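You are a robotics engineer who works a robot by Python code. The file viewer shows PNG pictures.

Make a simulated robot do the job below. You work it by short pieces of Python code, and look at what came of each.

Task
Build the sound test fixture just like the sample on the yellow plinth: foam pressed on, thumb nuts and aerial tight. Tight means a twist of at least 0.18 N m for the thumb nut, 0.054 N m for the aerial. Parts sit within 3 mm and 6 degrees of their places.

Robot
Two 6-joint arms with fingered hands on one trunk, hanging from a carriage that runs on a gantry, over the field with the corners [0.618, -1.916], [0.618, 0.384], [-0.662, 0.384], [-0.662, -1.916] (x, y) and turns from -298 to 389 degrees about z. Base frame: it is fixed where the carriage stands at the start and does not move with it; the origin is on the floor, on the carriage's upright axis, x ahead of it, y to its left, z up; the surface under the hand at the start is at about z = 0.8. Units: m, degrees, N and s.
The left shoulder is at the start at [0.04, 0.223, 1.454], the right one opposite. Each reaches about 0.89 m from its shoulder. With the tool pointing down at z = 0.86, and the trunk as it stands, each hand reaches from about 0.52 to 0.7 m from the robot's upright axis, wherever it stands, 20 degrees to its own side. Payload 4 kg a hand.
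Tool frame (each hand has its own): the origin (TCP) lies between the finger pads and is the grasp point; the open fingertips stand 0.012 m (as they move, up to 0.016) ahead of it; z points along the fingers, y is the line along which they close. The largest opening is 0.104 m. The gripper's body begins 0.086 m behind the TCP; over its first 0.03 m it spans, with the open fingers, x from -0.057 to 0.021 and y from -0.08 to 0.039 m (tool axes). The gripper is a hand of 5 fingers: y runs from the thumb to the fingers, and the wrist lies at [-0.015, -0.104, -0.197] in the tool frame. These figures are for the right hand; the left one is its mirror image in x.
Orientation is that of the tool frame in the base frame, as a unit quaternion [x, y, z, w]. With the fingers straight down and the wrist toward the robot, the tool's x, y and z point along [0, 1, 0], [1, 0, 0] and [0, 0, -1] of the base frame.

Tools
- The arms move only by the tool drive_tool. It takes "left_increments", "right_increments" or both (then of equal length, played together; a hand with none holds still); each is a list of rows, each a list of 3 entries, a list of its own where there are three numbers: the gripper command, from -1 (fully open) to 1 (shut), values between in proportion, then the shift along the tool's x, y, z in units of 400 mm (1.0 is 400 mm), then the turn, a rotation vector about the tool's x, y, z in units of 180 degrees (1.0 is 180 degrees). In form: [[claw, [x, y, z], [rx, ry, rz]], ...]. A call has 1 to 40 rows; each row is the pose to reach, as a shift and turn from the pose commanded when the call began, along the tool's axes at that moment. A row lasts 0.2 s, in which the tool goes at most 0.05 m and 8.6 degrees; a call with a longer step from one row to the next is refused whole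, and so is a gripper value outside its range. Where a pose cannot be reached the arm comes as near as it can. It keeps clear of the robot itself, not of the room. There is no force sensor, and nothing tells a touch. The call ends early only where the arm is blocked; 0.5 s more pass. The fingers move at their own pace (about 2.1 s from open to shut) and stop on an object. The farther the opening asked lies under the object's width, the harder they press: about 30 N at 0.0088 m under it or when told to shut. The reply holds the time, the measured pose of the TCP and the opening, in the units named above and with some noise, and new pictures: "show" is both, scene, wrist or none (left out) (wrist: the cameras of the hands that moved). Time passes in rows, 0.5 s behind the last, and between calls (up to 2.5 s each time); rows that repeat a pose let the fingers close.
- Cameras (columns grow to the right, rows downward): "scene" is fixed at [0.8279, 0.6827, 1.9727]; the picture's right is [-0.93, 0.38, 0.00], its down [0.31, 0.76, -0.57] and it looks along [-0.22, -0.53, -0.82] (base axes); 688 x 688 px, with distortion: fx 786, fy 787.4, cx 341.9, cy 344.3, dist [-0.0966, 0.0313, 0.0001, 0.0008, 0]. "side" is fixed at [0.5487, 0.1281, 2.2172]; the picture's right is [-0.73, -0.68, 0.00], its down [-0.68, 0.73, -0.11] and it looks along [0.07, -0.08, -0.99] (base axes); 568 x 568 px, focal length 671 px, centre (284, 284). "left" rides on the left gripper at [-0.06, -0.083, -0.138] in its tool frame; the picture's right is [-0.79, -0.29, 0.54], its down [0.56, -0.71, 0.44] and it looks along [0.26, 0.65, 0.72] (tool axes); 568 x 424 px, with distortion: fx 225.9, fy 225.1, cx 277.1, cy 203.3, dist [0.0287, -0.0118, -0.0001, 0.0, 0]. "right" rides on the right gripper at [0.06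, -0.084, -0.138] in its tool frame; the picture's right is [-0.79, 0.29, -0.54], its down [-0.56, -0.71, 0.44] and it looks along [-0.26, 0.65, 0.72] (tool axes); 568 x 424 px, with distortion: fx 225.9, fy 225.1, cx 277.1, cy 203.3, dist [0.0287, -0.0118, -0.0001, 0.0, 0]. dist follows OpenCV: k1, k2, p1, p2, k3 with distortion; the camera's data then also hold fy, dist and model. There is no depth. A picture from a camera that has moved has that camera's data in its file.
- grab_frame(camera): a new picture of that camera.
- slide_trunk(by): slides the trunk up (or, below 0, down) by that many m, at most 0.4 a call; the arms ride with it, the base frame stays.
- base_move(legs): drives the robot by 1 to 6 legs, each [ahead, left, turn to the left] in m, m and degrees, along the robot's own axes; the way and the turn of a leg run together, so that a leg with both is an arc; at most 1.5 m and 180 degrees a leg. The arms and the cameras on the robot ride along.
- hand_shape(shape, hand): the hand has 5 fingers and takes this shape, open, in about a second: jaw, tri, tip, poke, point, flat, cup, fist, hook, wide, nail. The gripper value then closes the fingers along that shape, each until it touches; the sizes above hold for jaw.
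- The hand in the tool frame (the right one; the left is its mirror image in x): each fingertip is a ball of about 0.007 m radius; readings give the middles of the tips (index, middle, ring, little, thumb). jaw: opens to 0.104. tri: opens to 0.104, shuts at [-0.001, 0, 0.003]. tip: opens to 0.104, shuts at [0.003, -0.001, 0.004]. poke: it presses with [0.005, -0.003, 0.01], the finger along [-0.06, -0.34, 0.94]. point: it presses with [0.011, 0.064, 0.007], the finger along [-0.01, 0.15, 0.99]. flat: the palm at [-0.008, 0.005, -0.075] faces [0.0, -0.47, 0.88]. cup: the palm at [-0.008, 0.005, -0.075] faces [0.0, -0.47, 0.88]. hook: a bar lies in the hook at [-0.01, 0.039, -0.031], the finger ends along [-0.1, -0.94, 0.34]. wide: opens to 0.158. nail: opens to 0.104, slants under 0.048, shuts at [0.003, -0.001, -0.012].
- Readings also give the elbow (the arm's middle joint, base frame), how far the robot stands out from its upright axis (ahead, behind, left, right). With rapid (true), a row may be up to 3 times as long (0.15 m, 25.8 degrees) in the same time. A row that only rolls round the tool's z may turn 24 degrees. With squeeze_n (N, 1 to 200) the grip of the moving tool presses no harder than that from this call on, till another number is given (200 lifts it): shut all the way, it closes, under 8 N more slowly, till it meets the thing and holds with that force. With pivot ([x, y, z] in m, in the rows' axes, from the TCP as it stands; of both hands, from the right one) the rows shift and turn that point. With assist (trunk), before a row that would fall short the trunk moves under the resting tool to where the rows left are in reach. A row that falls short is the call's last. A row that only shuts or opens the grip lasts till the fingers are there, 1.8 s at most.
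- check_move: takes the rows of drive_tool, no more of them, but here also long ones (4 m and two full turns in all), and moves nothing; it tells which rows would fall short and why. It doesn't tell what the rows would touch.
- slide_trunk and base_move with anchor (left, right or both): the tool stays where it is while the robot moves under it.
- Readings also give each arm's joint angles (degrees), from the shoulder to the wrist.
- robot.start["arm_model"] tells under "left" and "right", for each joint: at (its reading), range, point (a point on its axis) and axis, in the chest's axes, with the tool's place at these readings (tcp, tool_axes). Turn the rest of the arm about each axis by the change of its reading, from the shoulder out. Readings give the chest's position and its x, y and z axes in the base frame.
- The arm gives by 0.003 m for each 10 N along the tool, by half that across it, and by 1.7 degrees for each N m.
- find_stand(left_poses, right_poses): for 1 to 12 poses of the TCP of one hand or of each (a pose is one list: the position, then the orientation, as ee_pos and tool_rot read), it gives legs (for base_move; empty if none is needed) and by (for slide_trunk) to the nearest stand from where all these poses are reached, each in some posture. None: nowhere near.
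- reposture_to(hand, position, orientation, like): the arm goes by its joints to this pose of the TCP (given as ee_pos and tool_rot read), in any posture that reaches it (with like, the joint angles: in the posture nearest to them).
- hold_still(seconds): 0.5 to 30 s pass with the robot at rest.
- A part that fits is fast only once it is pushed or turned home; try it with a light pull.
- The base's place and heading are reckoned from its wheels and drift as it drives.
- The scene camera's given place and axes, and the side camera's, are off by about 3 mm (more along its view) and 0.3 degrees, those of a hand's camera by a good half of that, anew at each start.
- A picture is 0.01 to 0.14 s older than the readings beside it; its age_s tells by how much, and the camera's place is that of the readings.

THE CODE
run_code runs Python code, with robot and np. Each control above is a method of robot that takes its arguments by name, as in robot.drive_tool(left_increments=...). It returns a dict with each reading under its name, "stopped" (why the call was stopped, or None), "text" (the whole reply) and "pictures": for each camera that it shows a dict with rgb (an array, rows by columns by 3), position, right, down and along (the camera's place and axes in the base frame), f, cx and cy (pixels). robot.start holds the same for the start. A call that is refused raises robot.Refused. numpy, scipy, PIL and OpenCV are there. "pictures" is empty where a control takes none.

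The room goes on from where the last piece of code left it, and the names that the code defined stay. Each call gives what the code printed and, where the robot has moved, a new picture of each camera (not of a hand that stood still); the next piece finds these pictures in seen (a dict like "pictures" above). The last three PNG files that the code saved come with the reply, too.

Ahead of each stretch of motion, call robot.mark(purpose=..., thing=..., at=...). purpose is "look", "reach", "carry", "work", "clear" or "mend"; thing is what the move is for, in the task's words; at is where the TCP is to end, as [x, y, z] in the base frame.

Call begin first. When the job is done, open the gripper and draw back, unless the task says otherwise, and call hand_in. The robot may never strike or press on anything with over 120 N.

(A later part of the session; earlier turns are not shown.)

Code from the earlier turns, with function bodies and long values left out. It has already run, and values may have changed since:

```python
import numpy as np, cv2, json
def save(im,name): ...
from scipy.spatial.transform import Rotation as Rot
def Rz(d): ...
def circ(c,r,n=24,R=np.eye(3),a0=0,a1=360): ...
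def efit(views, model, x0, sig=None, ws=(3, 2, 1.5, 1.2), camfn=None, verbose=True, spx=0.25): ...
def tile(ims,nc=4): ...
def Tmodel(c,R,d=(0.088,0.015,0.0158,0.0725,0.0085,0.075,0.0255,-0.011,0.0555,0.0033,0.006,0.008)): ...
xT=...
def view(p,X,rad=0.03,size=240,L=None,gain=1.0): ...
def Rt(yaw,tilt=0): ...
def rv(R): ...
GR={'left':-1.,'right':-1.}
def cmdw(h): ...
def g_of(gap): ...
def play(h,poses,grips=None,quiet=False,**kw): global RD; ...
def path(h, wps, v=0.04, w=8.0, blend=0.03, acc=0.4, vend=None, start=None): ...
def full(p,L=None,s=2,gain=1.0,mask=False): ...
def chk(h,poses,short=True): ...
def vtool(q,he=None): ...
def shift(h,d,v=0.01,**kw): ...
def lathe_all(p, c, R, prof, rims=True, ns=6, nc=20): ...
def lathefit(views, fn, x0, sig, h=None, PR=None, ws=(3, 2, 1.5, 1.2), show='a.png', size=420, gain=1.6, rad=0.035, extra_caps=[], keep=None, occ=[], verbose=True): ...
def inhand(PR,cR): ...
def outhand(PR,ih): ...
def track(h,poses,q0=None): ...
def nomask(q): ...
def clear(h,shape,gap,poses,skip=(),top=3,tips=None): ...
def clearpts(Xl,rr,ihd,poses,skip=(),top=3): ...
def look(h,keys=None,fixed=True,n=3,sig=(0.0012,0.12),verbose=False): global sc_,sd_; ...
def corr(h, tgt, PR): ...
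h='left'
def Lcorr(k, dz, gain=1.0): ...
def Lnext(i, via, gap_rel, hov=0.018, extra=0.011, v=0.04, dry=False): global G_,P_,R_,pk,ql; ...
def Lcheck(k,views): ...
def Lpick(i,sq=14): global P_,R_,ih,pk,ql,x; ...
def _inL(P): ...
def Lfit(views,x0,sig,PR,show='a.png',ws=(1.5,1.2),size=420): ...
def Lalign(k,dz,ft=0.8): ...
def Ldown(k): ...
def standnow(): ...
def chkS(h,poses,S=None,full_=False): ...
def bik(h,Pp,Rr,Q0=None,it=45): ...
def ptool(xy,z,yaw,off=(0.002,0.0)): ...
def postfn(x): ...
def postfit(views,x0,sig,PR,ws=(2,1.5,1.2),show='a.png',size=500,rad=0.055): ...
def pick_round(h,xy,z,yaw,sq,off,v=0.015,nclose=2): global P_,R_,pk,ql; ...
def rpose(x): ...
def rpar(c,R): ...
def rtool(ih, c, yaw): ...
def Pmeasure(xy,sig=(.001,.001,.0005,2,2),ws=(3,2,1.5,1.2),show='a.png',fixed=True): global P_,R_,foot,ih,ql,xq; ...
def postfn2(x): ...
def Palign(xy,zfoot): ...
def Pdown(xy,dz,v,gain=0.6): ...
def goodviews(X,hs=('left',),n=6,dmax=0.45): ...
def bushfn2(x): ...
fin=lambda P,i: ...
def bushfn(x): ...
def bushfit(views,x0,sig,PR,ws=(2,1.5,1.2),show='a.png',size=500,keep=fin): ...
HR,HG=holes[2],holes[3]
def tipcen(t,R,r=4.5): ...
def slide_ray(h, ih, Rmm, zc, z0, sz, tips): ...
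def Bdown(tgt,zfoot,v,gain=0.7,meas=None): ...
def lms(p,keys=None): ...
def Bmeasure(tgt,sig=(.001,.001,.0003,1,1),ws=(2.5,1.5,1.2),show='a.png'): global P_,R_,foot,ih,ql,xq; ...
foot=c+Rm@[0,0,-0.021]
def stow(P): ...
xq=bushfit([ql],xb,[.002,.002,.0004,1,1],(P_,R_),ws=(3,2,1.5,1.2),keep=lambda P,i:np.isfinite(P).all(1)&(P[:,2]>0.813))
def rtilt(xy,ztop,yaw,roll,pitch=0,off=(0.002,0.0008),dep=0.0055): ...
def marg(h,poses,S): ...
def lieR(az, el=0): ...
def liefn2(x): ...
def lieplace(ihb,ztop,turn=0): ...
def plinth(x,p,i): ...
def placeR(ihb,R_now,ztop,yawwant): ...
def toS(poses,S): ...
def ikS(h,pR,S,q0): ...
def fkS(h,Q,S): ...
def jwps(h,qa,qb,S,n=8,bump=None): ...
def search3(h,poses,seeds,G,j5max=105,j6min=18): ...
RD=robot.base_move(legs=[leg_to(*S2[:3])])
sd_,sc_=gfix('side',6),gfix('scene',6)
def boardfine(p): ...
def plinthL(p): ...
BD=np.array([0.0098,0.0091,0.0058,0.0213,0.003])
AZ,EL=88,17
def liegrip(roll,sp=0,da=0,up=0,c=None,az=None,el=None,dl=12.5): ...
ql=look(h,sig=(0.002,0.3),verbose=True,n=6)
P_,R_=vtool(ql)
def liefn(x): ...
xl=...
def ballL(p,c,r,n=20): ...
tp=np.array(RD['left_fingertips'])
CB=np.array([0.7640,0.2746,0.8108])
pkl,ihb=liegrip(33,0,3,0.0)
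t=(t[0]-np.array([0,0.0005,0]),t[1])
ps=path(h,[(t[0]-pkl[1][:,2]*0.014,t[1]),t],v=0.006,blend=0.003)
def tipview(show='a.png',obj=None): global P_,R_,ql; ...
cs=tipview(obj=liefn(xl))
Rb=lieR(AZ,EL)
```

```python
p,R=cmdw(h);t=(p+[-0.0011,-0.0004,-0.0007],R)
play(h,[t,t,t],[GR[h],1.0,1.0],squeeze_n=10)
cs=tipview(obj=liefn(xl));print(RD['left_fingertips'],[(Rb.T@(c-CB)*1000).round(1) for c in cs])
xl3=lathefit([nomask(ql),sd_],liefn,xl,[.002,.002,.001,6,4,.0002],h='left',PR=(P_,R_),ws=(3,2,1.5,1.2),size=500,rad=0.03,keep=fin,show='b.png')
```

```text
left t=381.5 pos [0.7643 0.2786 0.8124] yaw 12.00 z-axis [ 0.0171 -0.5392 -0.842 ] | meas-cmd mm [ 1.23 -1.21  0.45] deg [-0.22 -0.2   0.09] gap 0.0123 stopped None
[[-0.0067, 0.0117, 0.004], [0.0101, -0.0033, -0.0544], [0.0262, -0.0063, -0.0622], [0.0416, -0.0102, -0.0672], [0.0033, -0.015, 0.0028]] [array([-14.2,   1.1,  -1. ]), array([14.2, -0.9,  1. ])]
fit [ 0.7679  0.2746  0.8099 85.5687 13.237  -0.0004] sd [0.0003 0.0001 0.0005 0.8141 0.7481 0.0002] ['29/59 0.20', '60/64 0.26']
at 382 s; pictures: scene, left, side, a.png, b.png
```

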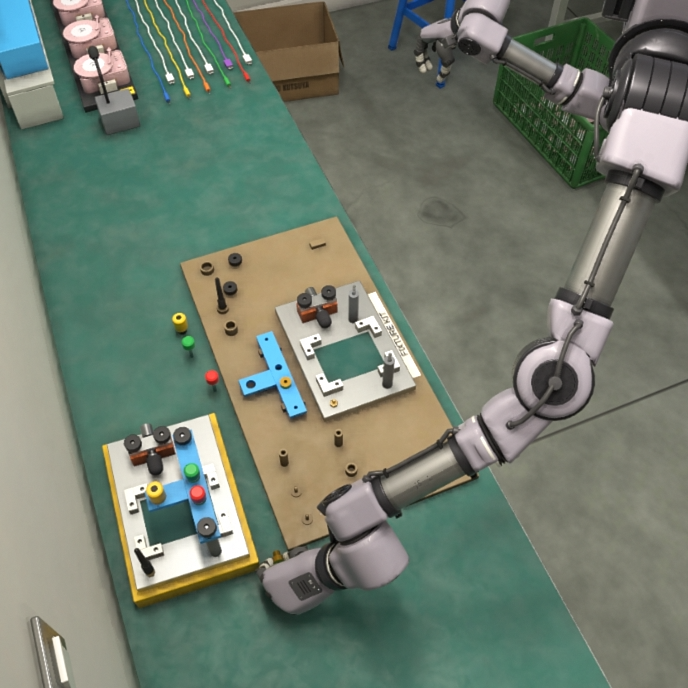

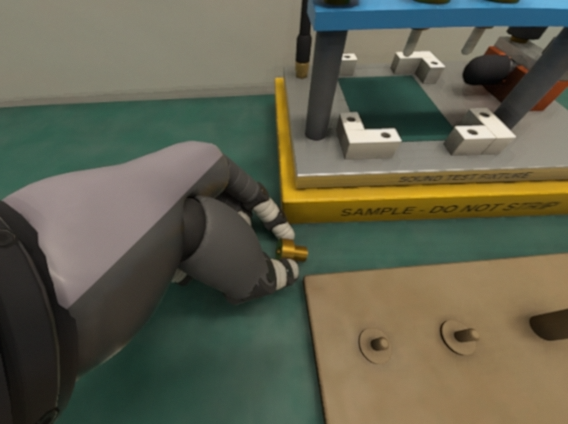

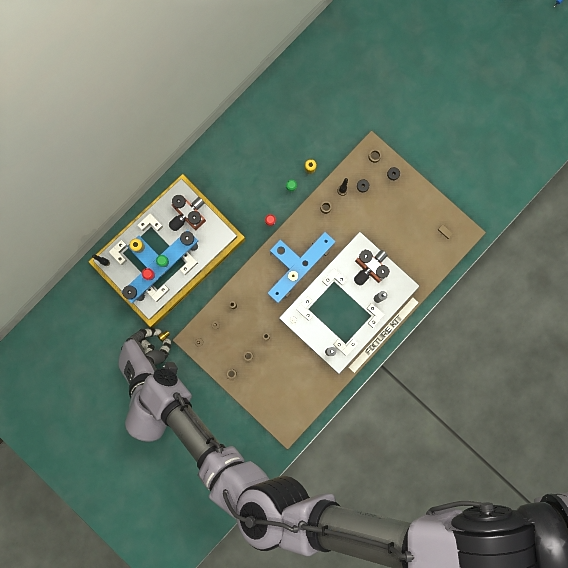

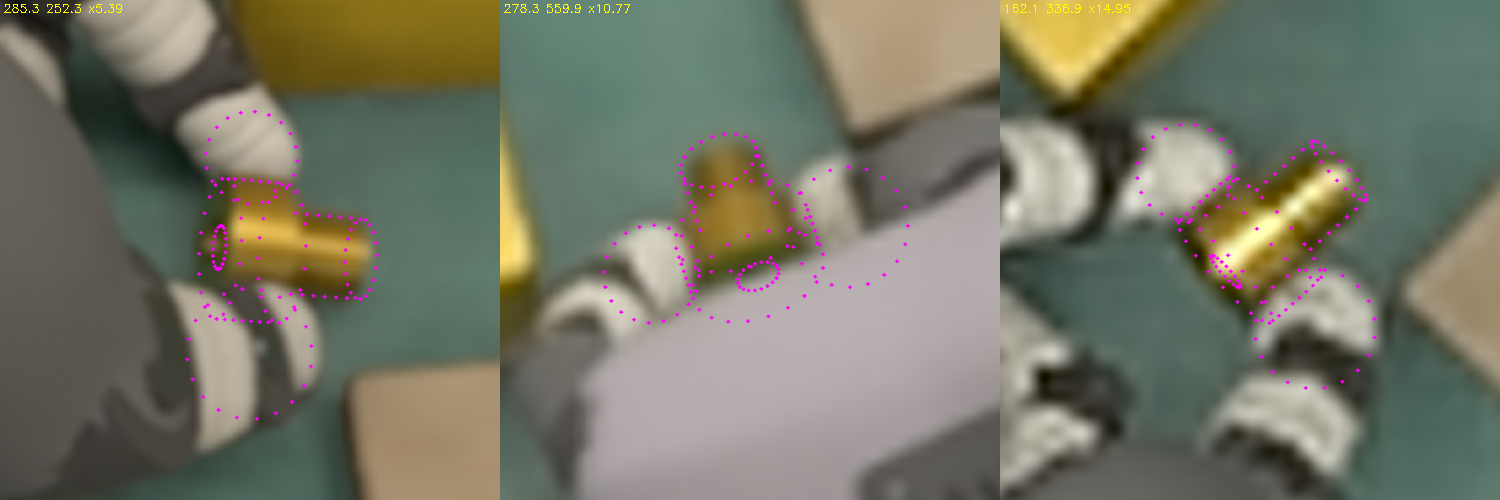

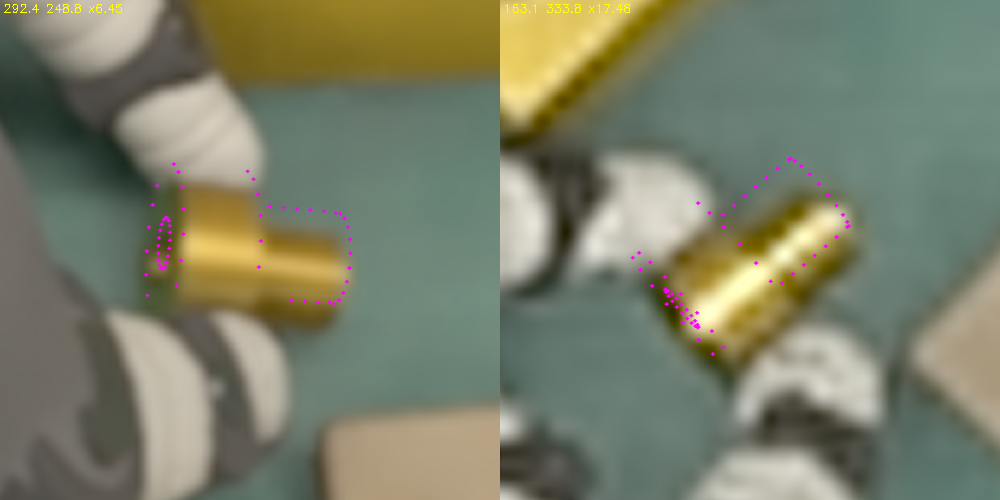

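```python
def liefit(views,x0,sig,ws=(1.5,1.2),show='b.png',size=450):
    return lathefit([nomask(v) for v in views],liefn,np.r_[x0[:5],0],list(sig)+[.0002],h='left',PR=(P_,R_),ws=ws,size=size,rad=0.028,keep=fin,show=show)
xl3=liefit([ql,sd_,sc_],[0.7638,0.2753,0.8112,81,17],[.001,.001,.0007,4,4],show=None)
def liepose(x): c,R,_,_=liefn(np.r_[x[:5],0]);return c,R
def liepar(c,R): a=R[:,2];return np.r_[c-a*0.0045,np.degrees(np.arctan2(a[1],a[0])),np.degrees(np.arcsin(a[2]))]
ih=inhand((P_,R_),liepose(xl3));ih0=ih
robot.mark(purpose='carry',thing='brass bush',at=[float(HG[0]),float(HG[1]),0.845])
shift(h,[-0.001,0.002,0.008],v=0.005)
ql=look(h,sig=(0.002,0.3),n=6);P_,R_=vtool(ql);x0=liepar(*outhand((P_,R_),ih))
xl3=liefit([ql,sd_],x0,[.0015,.0015,.0015,5,5],ws=(2.5,1.5,1.2));print(xl3[:5]-x0,RD['left_fingertips']);ih=inhand((P_,R_),liepose(xl3))
```

```text
fit [ 0.7646  0.2758  0.8102 84.4505 17.8575 -0.    ] sd [0.0002 0.0001 0.0003 0.7327 0.5676 0.0001] ['30/57 0.23', '59/63 0.24', '37/41 0.12']
left t=382.8 pos [0.7619 0.2814 0.8198] yaw 12.00 z-axis [ 0.0171 -0.5392 -0.842 ] | meas-cmd mm [-0.17 -0.42 -0.15] deg [-0.22 -0.2   0.09] gap 0.0123 stopped None
fit [ 0.7605  0.2778  0.8193 79.9732 16.4174 -0.0001] sd [0.0003 0.0001 0.0006 0.9974 0.8006 0.0002] ['29/57 0.25', '55/62 0.33']
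[-0.0022 -0.0002  0.0012 -4.4831 -1.4182] [[-0.0067, 0.0117, 0.004], [0.0105, -0.0038, -0.0581], [0.0269, -0.0049, -0.0651], [0.0425, -0.0075, -0.07], [0.0005, -0.0142, 0.0031]]
at 383 s; pictures: scene, left, side, b.png
```

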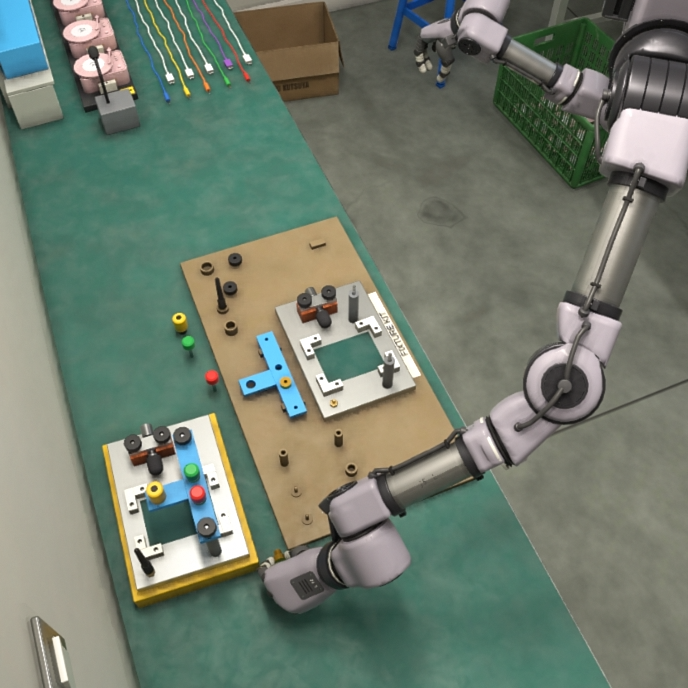

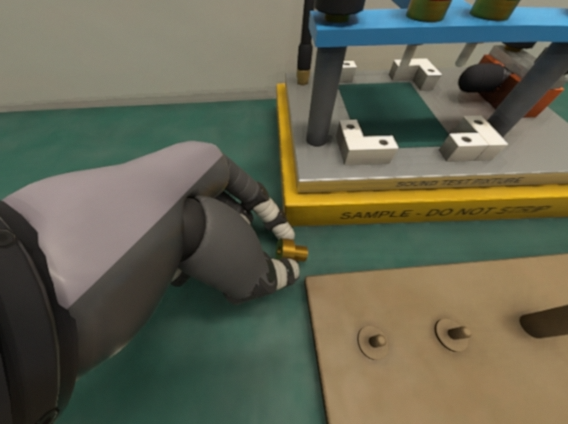

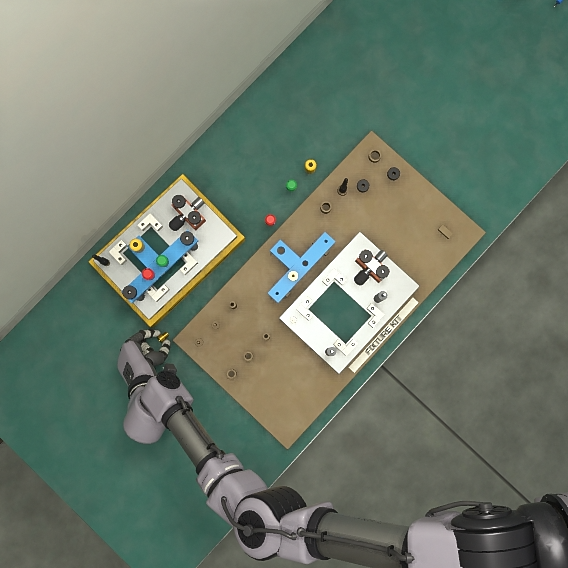

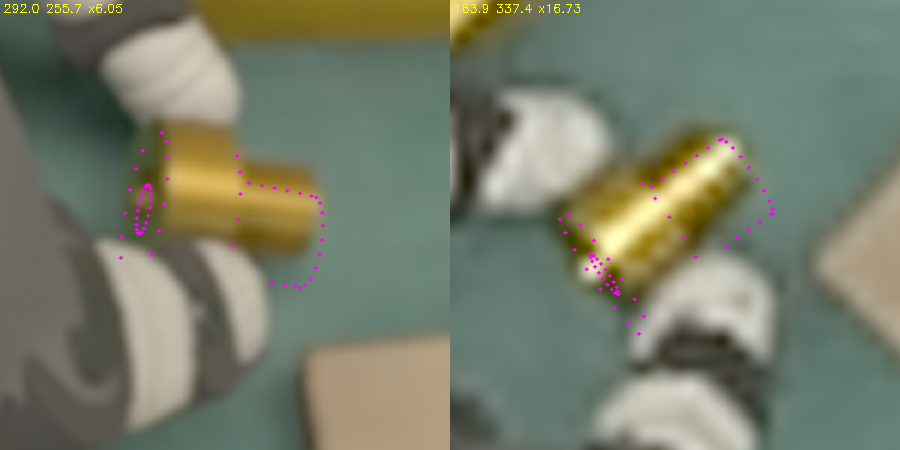

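```python
def chroma(v):
    f=v['f32'].astype(np.float32);c=(f[...,0]-f[...,2])/(f.sum(2)+40)*450+100
    d={k:v[k] for k in v if k not in('sm','f32')};d['f32']=np.repeat(c[...,None],3,2);d['mask']=None;return d
xl3=liefit([chroma(ql),chroma(sc_)],x0,[.001,.001,.001,3,3],ws=(2,1.5,1.2));print(xl3[:5]-x0);ih=inhand((P_,R_),liepose(xl3))
tp=np.array(RD['left_fingertips']);print([(ih[1].T@(tp[i]-ih[0])*1000).round(1) for i in(0,4)])
pl=placeR(ih,R_,HG[2]+0.0213+0.007,12);pc,Rc=cmdw(h);print(pl[0],pl[1][:,2])
ps=path(h,[(pc+[-0.008,0.008,0.03],Rc),(np.array([0.715,0.25,0.885]),Rt(28,8)),(np.array([0.68,0.10,0.905]),Rt(18,-20)),(pl[0]+[0,0,0.04],pl[1]),pl],v=0.03,w=6.5,blend=0.02)
print(Rt(28,8)[:,2],Rt(18,-20)[:,2])
Q,m=track(h,ps);print(len(ps),m.round(0),Q[::3].round(0),chk(h,ps+[(pl[0]-[0,0,0.017],pl[1])])[:200])
print(clear(h,'tip',0.014,ps,top=4),clearpts(np.array([[0,0,-0.011]]),0.012,ih,ps))
```

```text
fit [ 0.7638  0.2782  0.8185 82.0644 14.509  -0.0004] sd [0.0002 0.0001 0.0003 0.8137 0.6151 0.0001] ['40/57 0.32', '28/35 0.34']
[ 0.0011  0.0002  0.0004 -2.3918 -3.3266]
[array([-12.7,   1.3,  -5.6]), array([14. ,  1.8, -8.1])]
[ 0.65   -0.0426  0.8583] [ 0.0863  0.6766 -0.7313]
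[-0.0653  0.1229 -0.9903] [ 0.1057 -0.3253 -0.9397]
24 [15. 16. 19. 26. 28. 30. 30. 31. 34. 35. 37. 38. 39. 37. 31. 26. 21. 18. 15. 12. 10.  9.  9.  8.] [[ -7.  53.   0.  54.  91. -26.  11.]
 [-22.  54.   0.  77.  33. -31.  72.]
 [-15.  47.   0.  86.  12. -61.  77.]
 [-15.  42.   0.  96.   5. -65.  81.]
 [-16.  35.   0. 102.   1. -57.  83.]
 [ -2.  15.   0.  96. -24. -73.  64.]
 [  9.   1.   0.  79. -51. -78.  58.]
 [ 20.  -6.   0.  54. -72. -83.  63.]] every row is in reach
left fingertips at the last pose, as now bent (base frame): [[0.663, -0.044, 0.837], [0.638, -0.077, 0.889], [0.63, -0.07, 0.904], [0.621, -0.063, 0.916], [0.635, -0.044, 0.835]]
[('T1', 12.2, 'th0'), ('sample', 12.4, 'idx0'), ('T2', 16.5, 'idx0'), ('board', 16.7, 'th0')] [('T1', 5.3), ('T2', 5.3), ('board', 11.9)]
at 383 s; pictures: scene, side, b.png
```

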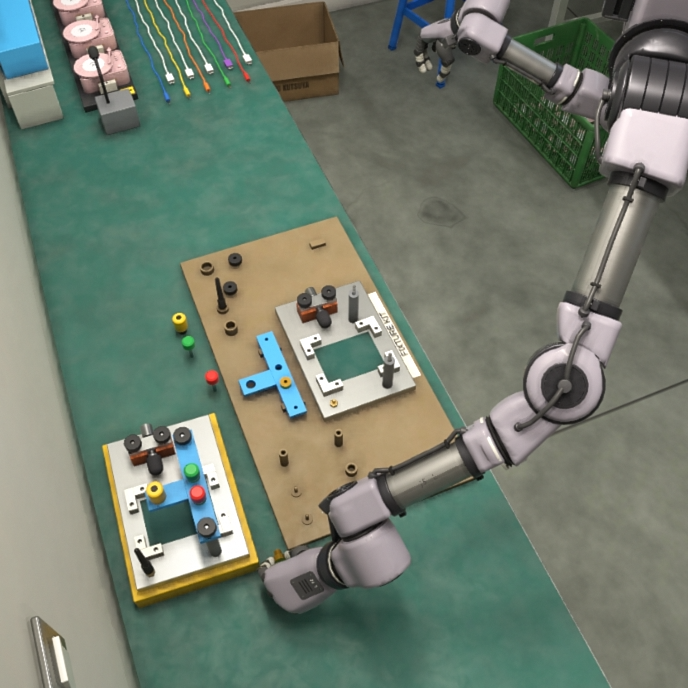

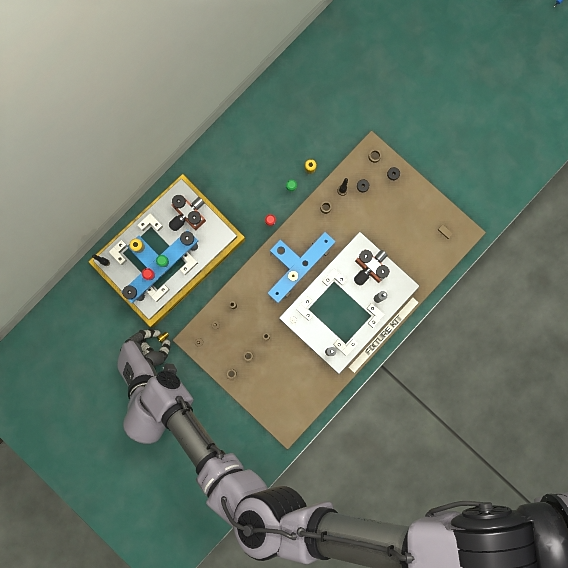

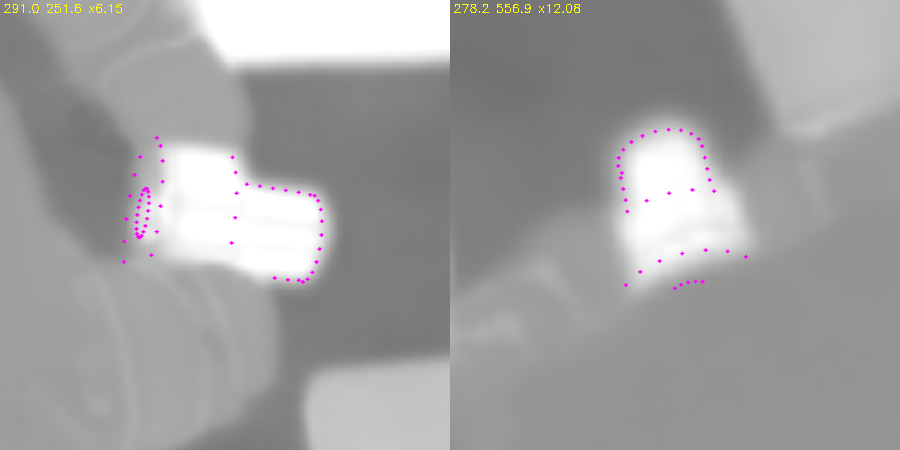

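```python
pl=placeR(ih,R_,HG[2]+0.0213+0.008,12)
ps=path(h,[(pc+[-0.008,0.008,0.03],Rc),(np.array([0.715,0.25,0.885]),Rt(24,-6)),(np.array([0.675,0.10,0.90]),Rt(18,20)),(pl[0]+[0,0,0.035],pl[1]),pl],v=0.03,w=6.5,blend=0.02)
Q,m=track(h,ps);t_=chk(h,ps+[(pl[0]-[0,0,0.017],pl[1])]);print(len(ps),m.round(0),t_[:100])
cl=clear(h,'tip',0.014,ps,top=4);print(cl,clearpts(np.array([[0,0,-0.011]]),0.012,ih,ps))
assert t_.startswith('every') and m.min()>4 and cl[0][1]>8
play(h,ps)
ql=look(h,sig=(0.002,0.3),n=8,verbose=True);P_,R_=vtool(ql);x0=rpar(*outhand((P_,R_),ih));print(x0,RD['left_fingertips'])
save(tile([view(v,x0[:3]-[0,0,0.012],0.03,500,[lathe_all(v,*bushfn(np.r_[x0,0]))],gain=1.3) for v in(ql,sc_,sd_)],3),'a.png')
save(full(ql,lms(ql),s=2),'b.png')
```

```text
18 [15. 16. 17. 24. 30. 32. 34. 34. 34. 33. 30. 25. 20. 16. 12. 10.  9.  9.] every row is in reach
left fingertips at the last pose, as now bent (base frame): [[0.663, -0.044, 0
[('sample', 12.3, 'idx0'), ('T1', 13.2, 'th0'), ('board', 16.4, 'th0'), ('T2', 17.5, 'idx0')] [('T1', 6.3), ('T2', 6.3), ('board', 11.7)]
left t=387.0 pos [ 0.6495 -0.0434  0.8589] yaw 12.06 z-axis [ 0.0858  0.6763 -0.7316] | meas-cmd mm [-0.46 -0.84 -0.41] deg [-0.03 -0.01  0.05] gap 0.0135 stopped None
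loc dpos mm [-0.11 -0.19  0.79] deg [-0.122 -0.144 -0.129] n 226 med 0.17
[ 0.6502 -0.0417  0.8617 -0.248  -0.0203] [[-0.0067, 0.0117, 0.004], [0.0105, -0.0038, -0.0581], [0.0274, -0.004, -0.066], [0.043, -0.0066, -0.0708], [-0.0001, -0.015, 0.0027]]
at 387 s; pictures: scene, left, side, a.png, b.png
```

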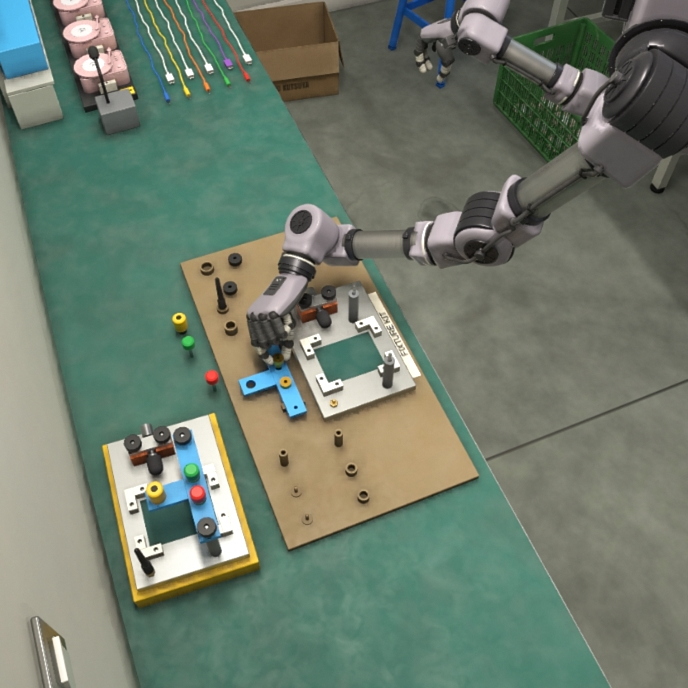

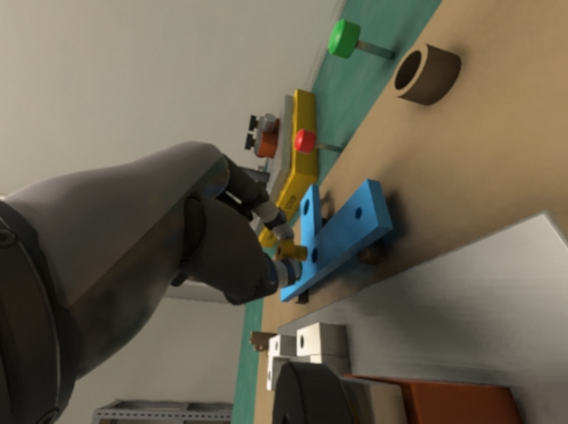

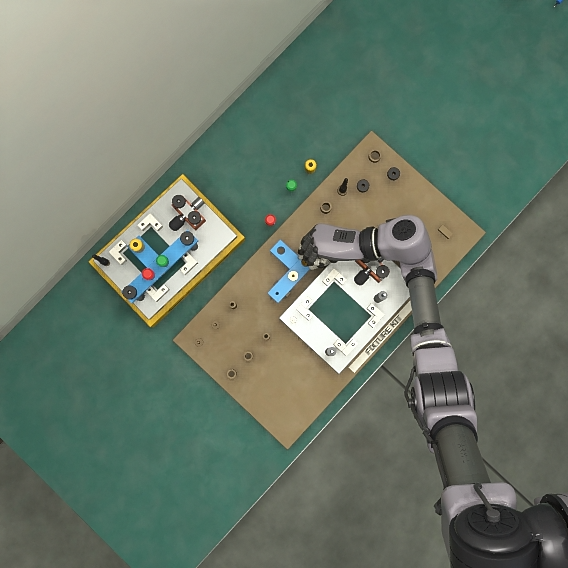

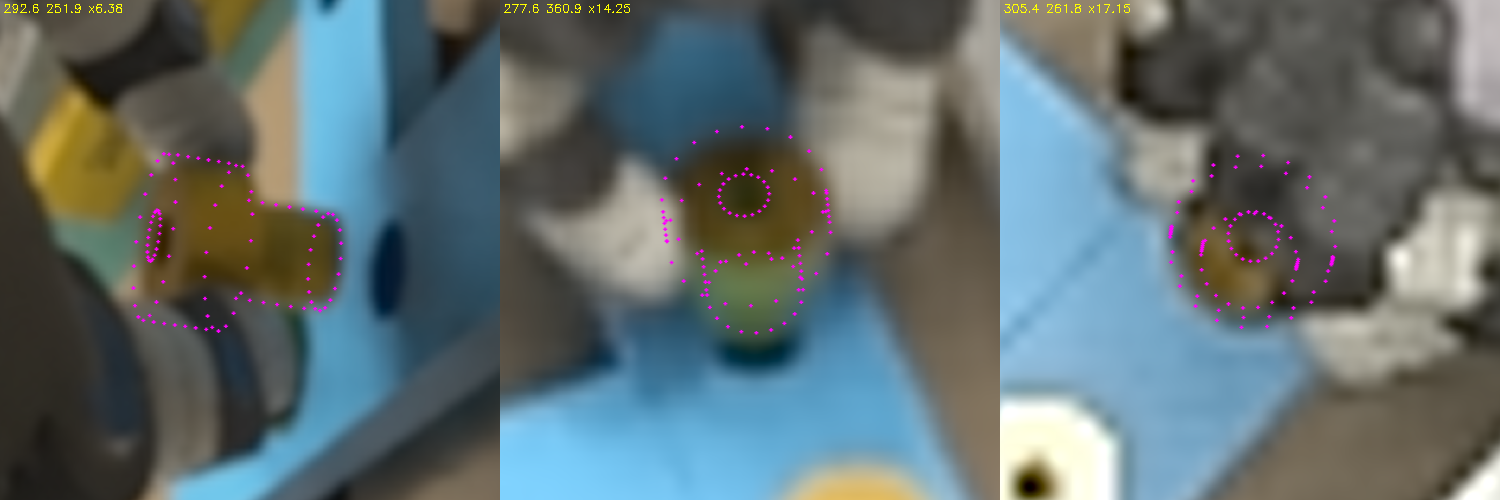

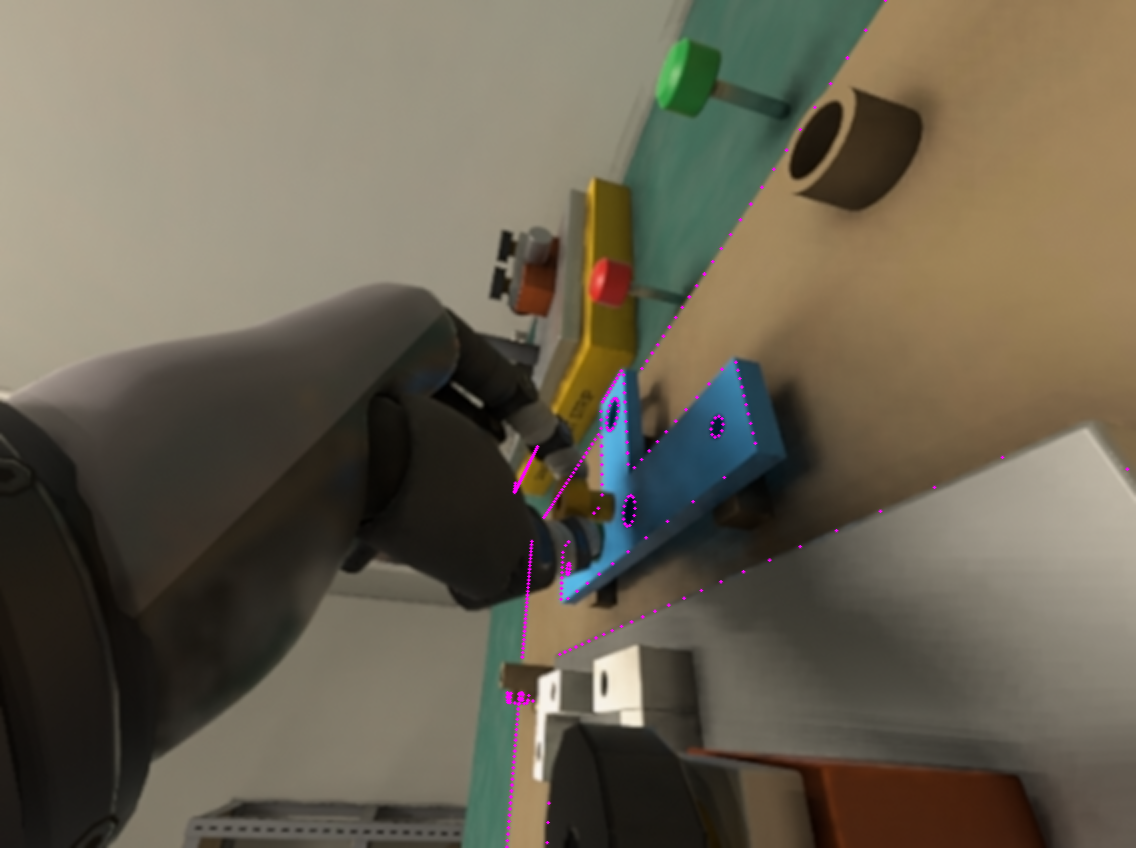

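```python
print(ql['position'],clear(h,'tip',0.014,[(P_-[0,0,0.014],R_)],top=6))
def Bmeasure(tgt,sig=(.001,.001,.001,3,3),ws=(2,1.5,1.2),show='a.png',new=True):
    global ql,P_,R_,xq,ih,foot
    if new: ql=look('left',sig=(0.002,0.3),n=8);P_,R_=vtool(ql)
    x0=rpar(*outhand((P_,R_),ih))
    def kp(P,i):
        ok=np.isfinite(P).all(1)&(P[:,2]>tgt[2]+0.0005)
        if i==1: ok&=(P[:,2]>x0[2]-0.001)|(np.abs(P[:,2]-(x0[2]-0.0213))>0.001)|(x0[2]-0.0213>tgt[2]+0.005)
        return ok
    xq=lathefit([nomask(ql),sc_],bushfn,np.r_[x0,0],list(sig)+[.0002],h='left',PR=(P_,R_),ws=ws,size=600,rad=0.025,keep=kp,show=show)
    c,Rm=rpose(xq);foot=c+Rm@[0,0,-0.0213];ih=inhand((P_,R_),(c,Rm))
    print('slip',((xq[:3]-x0[:3])*1000).round(2),'tilt',xq[3:5].round(1),'top-hole',((c[:2]-tgt[:2])*1000).round(2),'foot-hole',((foot-tgt)*1000).round(2),np.array(RD['left_fingertips'])[[0,4]].ravel()*1000)
Bmeasure(HG,new=False)
```

```text
[ 0.5801 -0.1971  0.899 ] [('T1', -0.4, 'th0'), ('T2', 3.9, 'idx0'), ('Tfra', 13.4, 'th1'), ('Tfrb', 13.4, 'th1'), ('plate', 14.4, 'th1'), ('board', 19.3, 'th0')]
fit [ 0.6498 -0.0415  0.8612  1.5159 -3.0712  0.0001] sd [0.0002 0.0002 0.0001 0.9199 0.6717 0.0001] ['38/57 0.45', '48/57 0.13']
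slip [-0.39  0.22 -0.51] tilt [ 1.5 -3.1] top-hole [-1.02 -0.44] foot-hole [0.12 0.12 7.96] [ -6.7  11.7   4.   -0.1 -15.    2.7]
at 387 s; pictures: a.png
```

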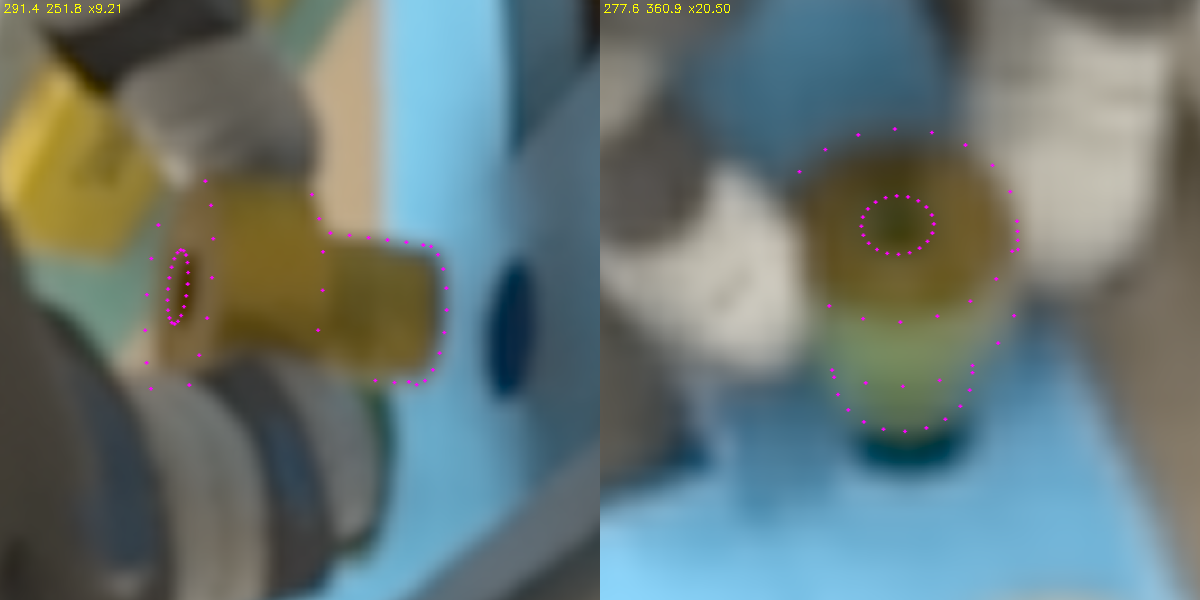

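```python
def Balign(tgt,zf,L,ft=0.8):
    c,Rm=outhand((P_,R_),ih);Rr=Rot.from_rotvec(ft*np.cross(Rm[:,2],[0,0,1.])).as_matrix();Rn=Rr@R_
    fl=ih[0]+ih[1]@[0,0,-L];tg=(tgt+[0,0,zf]-Rn@fl,Rn);t=corr(h,tg,(P_,R_))
    print('corr',((t[0]-cmdw(h)[0])*1000).round(1),rv(t[1]@cmdw(h)[1].T).round(1));play(h,path(h,[t],v=0.005,w=3),quiet=True)
Balign(HG,0.0028,0.0213);Bmeasure(HG)
if np.linalg.norm(foot[:2]-HG[:2])<0.0009: lag=Bdown(HG,-0.0052,0.0022,gain=0.7)
```

```text
corr [ 0.7  0.3 -5.1] [-1.2  2.5 -0. ]
fit [ 0.6511 -0.0424  0.8549  1.3338 -1.1378 -0.0001] sd [0.0001 0.0002 0.0001 0.6031 0.5093 0.0001] ['49/59 0.18', '43/47 0.16']
slip [-0.3  -0.57 -0.6 ] tilt [ 1.3 -1.1] top-hole [ 0.24 -1.31] foot-hole [ 0.66 -0.81  1.67] [ -6.7  11.7   4.   -0.1 -15.    2.7]
at 388 s; pictures: scene, left, side, a.png
```

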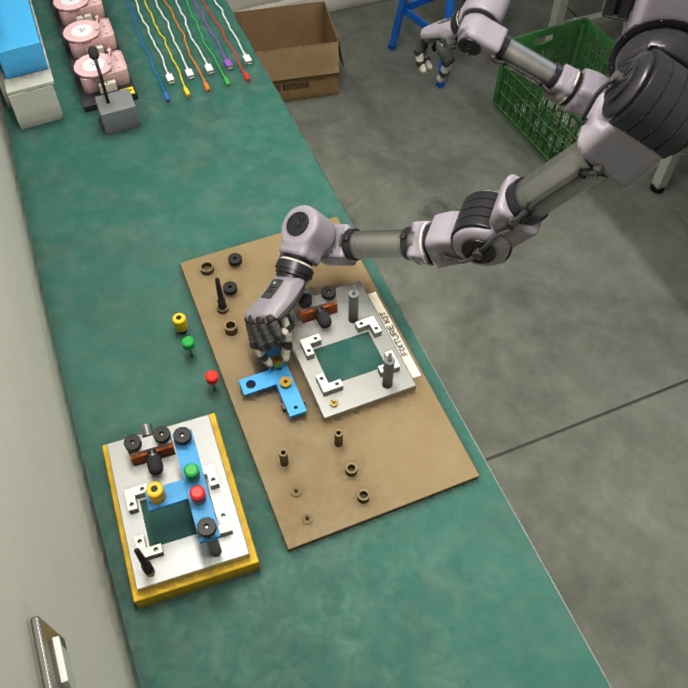

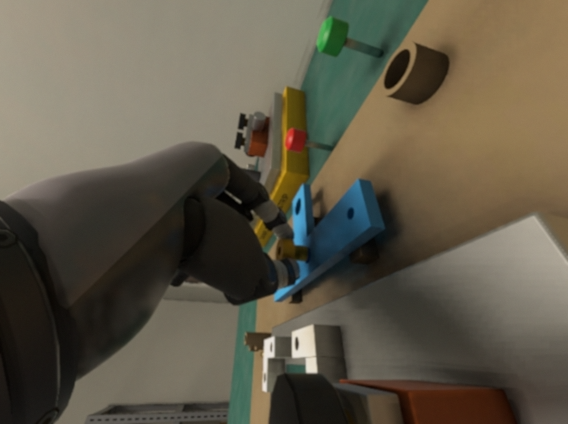

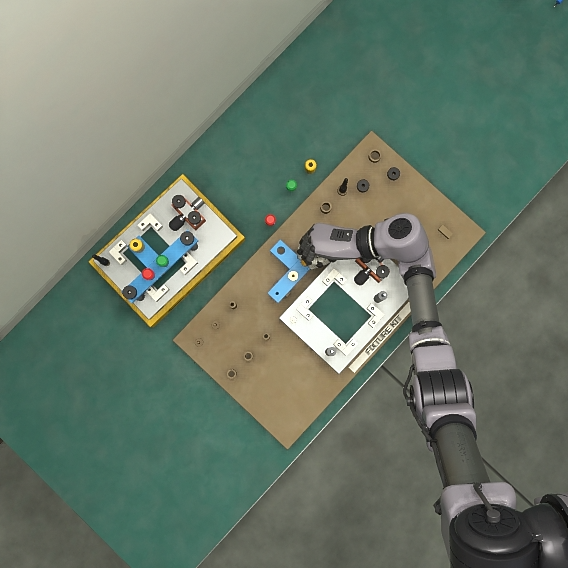

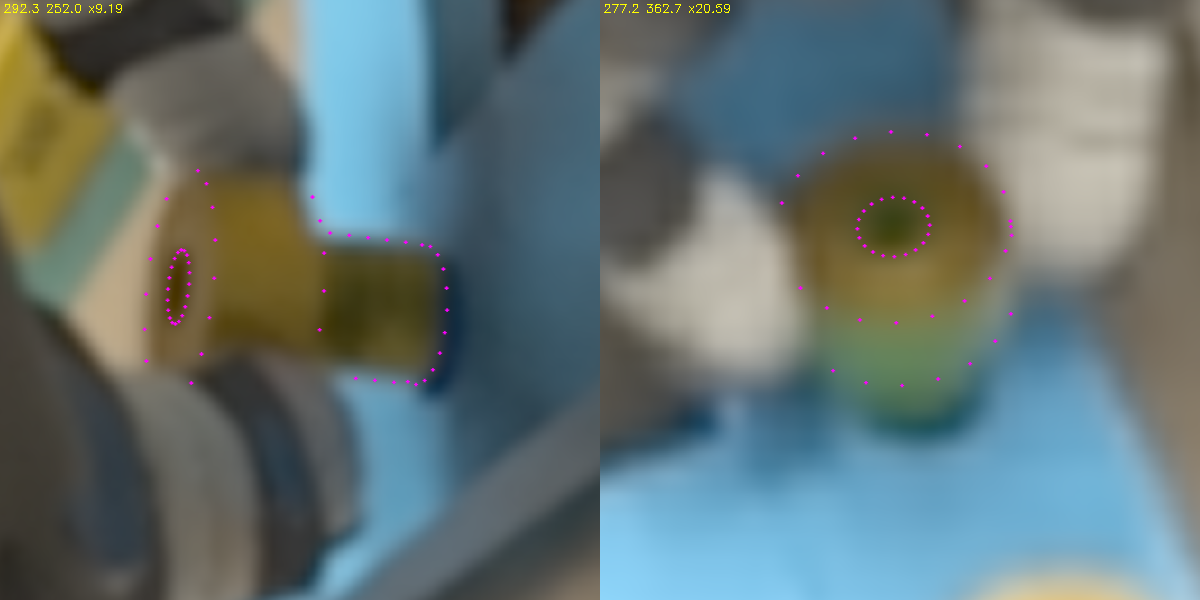

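```python
p,R=cmdw(h);d=np.array([-0.0005,0.0008,0]);s=(p+d,R)
play(h,[s]+path(h,[(p+d+[0,0,-0.0066],R)],v=0.0022,start=s),quiet=True);Bmeasure(HG)
Tfitd=tuple(xT[4:]);xTn=efit([sc_,sd_],lambda x,p,i:Tmodel(np.array(x[:3]),Rz(x[3]),Tfitd),xT[:4],[.002,.002,.0002,1],ws=(2,1.5,1.2))
```

```text
fit [ 0.6512 -0.0419  0.8527  0.9494 -1.3575 -0.0001] sd [0.0001 0.0002 0.0001 0.6488 0.6267 0.0001] ['32/43 0.12', '36/43 0.26']
slip [-0.33  0.03  1.47] tilt [ 0.9 -1.4] top-hole [ 0.3  -0.78] foot-hole [ 0.81 -0.43 -0.59] [ -6.7  11.7   4.    0.7 -14.8   2.4]
fit [ 0.6507 -0.0304  0.8319  0.0677] sd [0.0001 0.0001 0.0001 0.0795] ['120/144 0.10', '103/144 0.10']
at 389 s; pictures: scene, left, side, a.png
```

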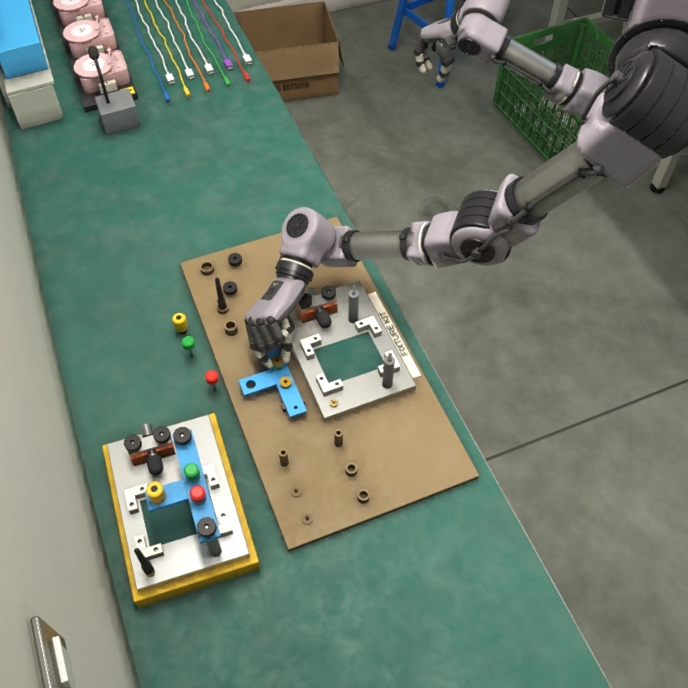

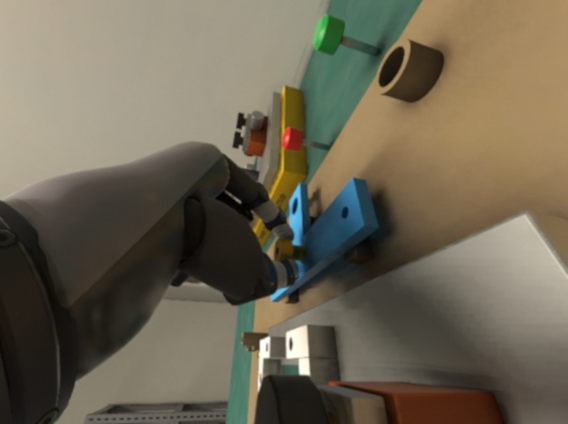

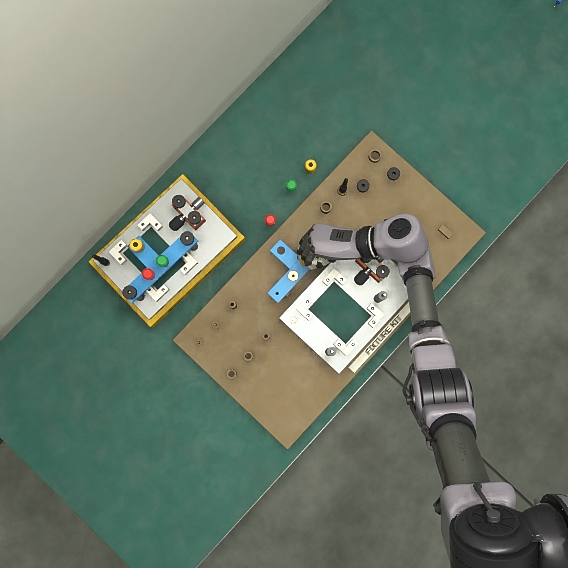

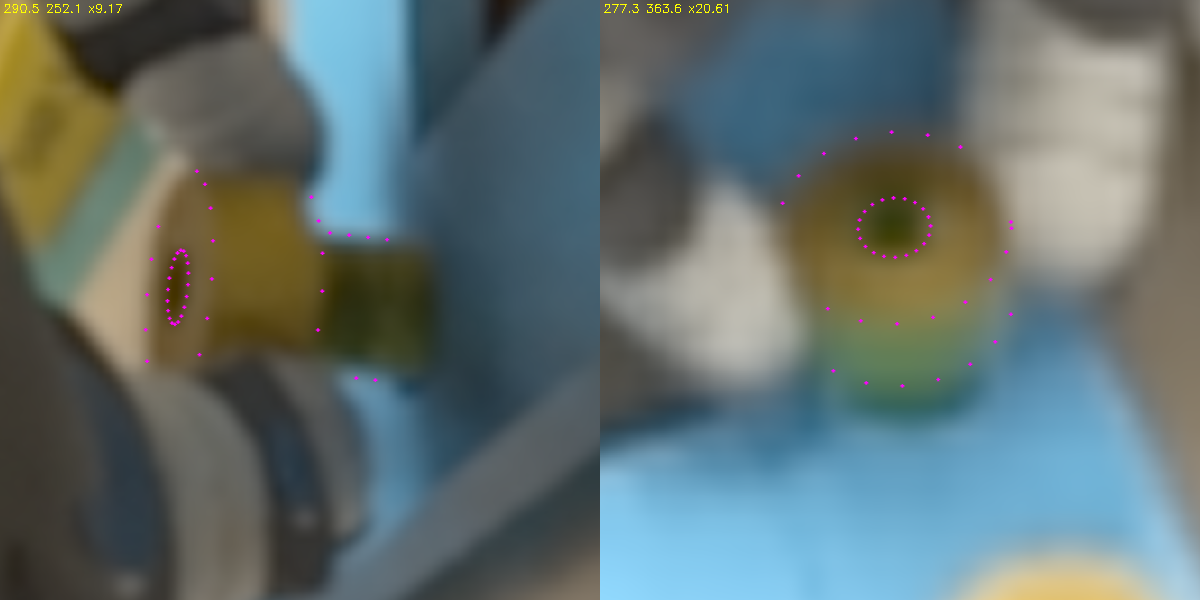

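```python
p,R=cmdw(h);print(P_-p)
play(h,[(p+[0,0,0.0026],R),(p+[-0.0009,0.0003,0.0028],R),(p+[-0.0009,0.0003,0.002],R)],quiet=True);Bmeasure(HG);print(P_-cmdw(h)[0])
```

```text
[ 0.001  -0.0016  0.0028]
fit [ 0.6496 -0.0401  0.8511  0.215  -2.452   0.    ] sd [0.0002 0.0002 0.0001 0.6673 0.6441 0.0001] ['33/46 0.12', '40/47 0.19']
slip [ 0.1   0.66 -1.19] tilt [ 0.2 -2.5] top-hole [-1.27  0.94] foot-hole [-0.36  1.02 -2.09] [ -6.7  11.7   4.    0.7 -14.8   2.4]
[ 0.0003 -0.0008  0.0004]
at 390 s; pictures: scene, side, a.png
```

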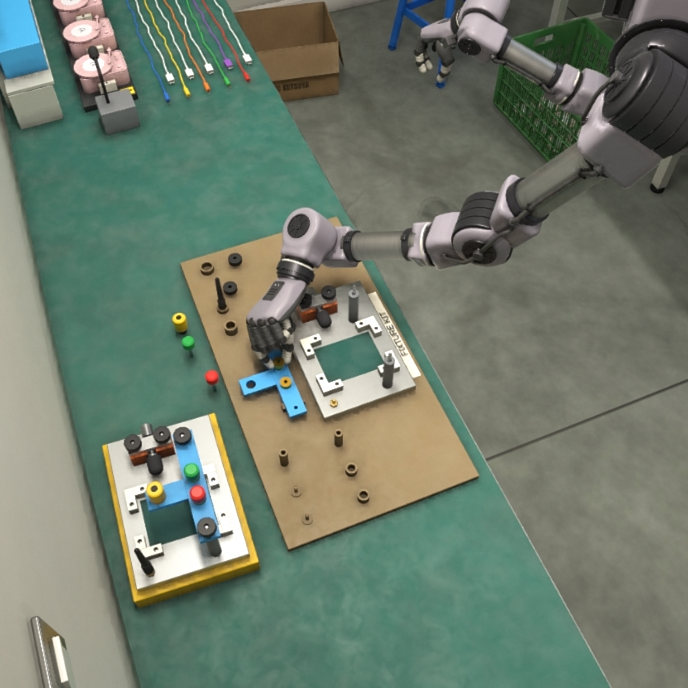

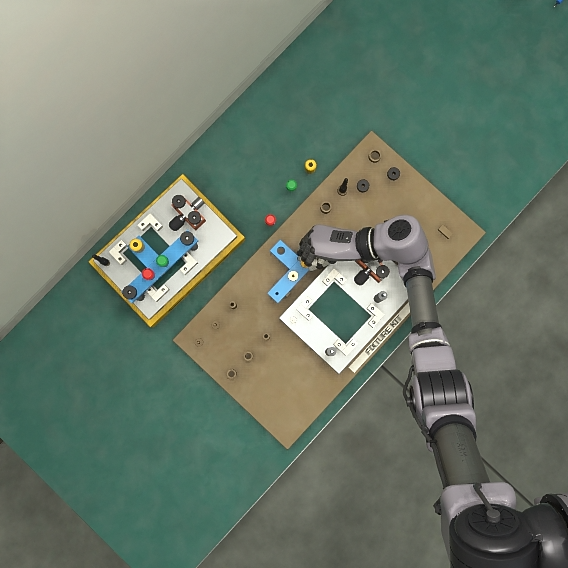

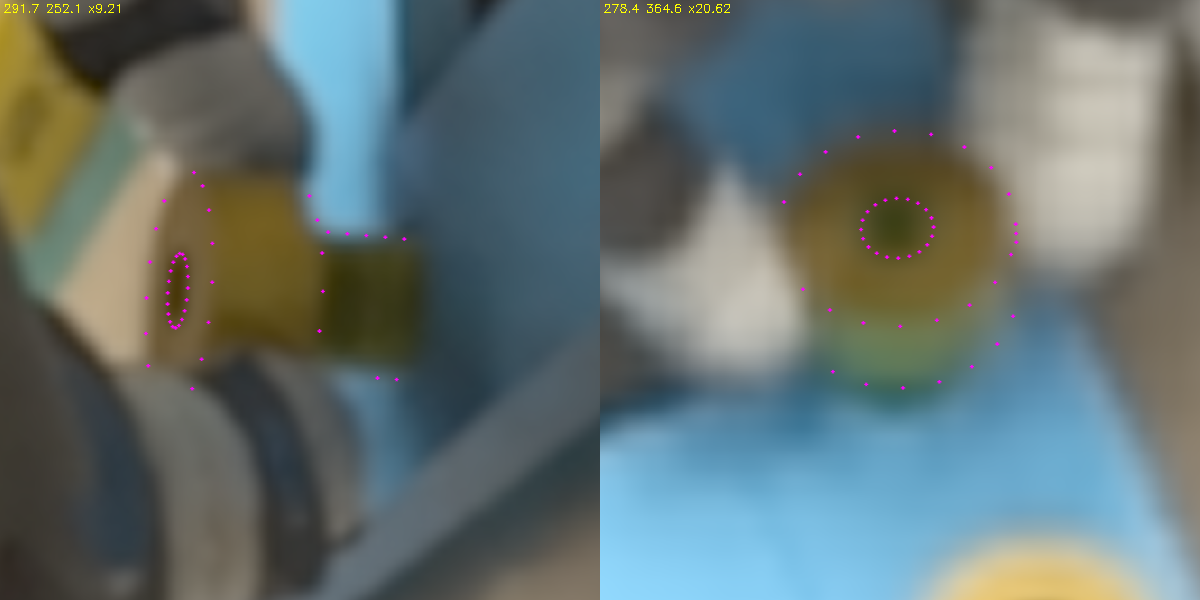

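```python
shift(h,[0.0005,-0.0003,-0.0034],v=0.002,quiet=True);Bmeasure(HG);print(P_-cmdw(h)[0])
if foot[2]-HG[2]<-0.0038:
    pc,Rc=cmdw(h);robot.mark(purpose='clear',thing='brass bush',at=[float(z) for z in pc+[0,-0.01,0.04]])
    play(h,[(pc+[0,0,0.0005],Rc)],[g_of(0.028)],quiet=True);print('released',RD['left_finger_gap'])
    ql=look(h,sig=(0.002,0.3),n=6);P_,R_=vtool(ql)
    save(tile([view(v,HG+[0,0,0.008],0.03,500,[lathe_all(v,*bushfn(np.r_[HG[:2],0.8411,0,0,0]))],gain=1.3) for v in(ql,sc_,sd_)],3),'b.png')
```

```text
fit [ 0.6504 -0.0404  0.8476  0.8075 -2.1029 -0.    ] sd [0.0002 0.0002 0.0001 0.6856 0.7478 0.0001] ['30/40 0.13', '40/45 0.25']
slip [ 0.35  0.29 -0.1 ] tilt [ 0.8 -2.1] top-hole [-0.42  0.7 ] foot-hole [ 0.36  1.   -5.62] [ -6.7  11.7   4.    0.7 -14.8   2.4]
[ 0.0003 -0.0011  0.0004]
released 0.0274
at 393 s; pictures: scene, left, side, a.png, b.png
```

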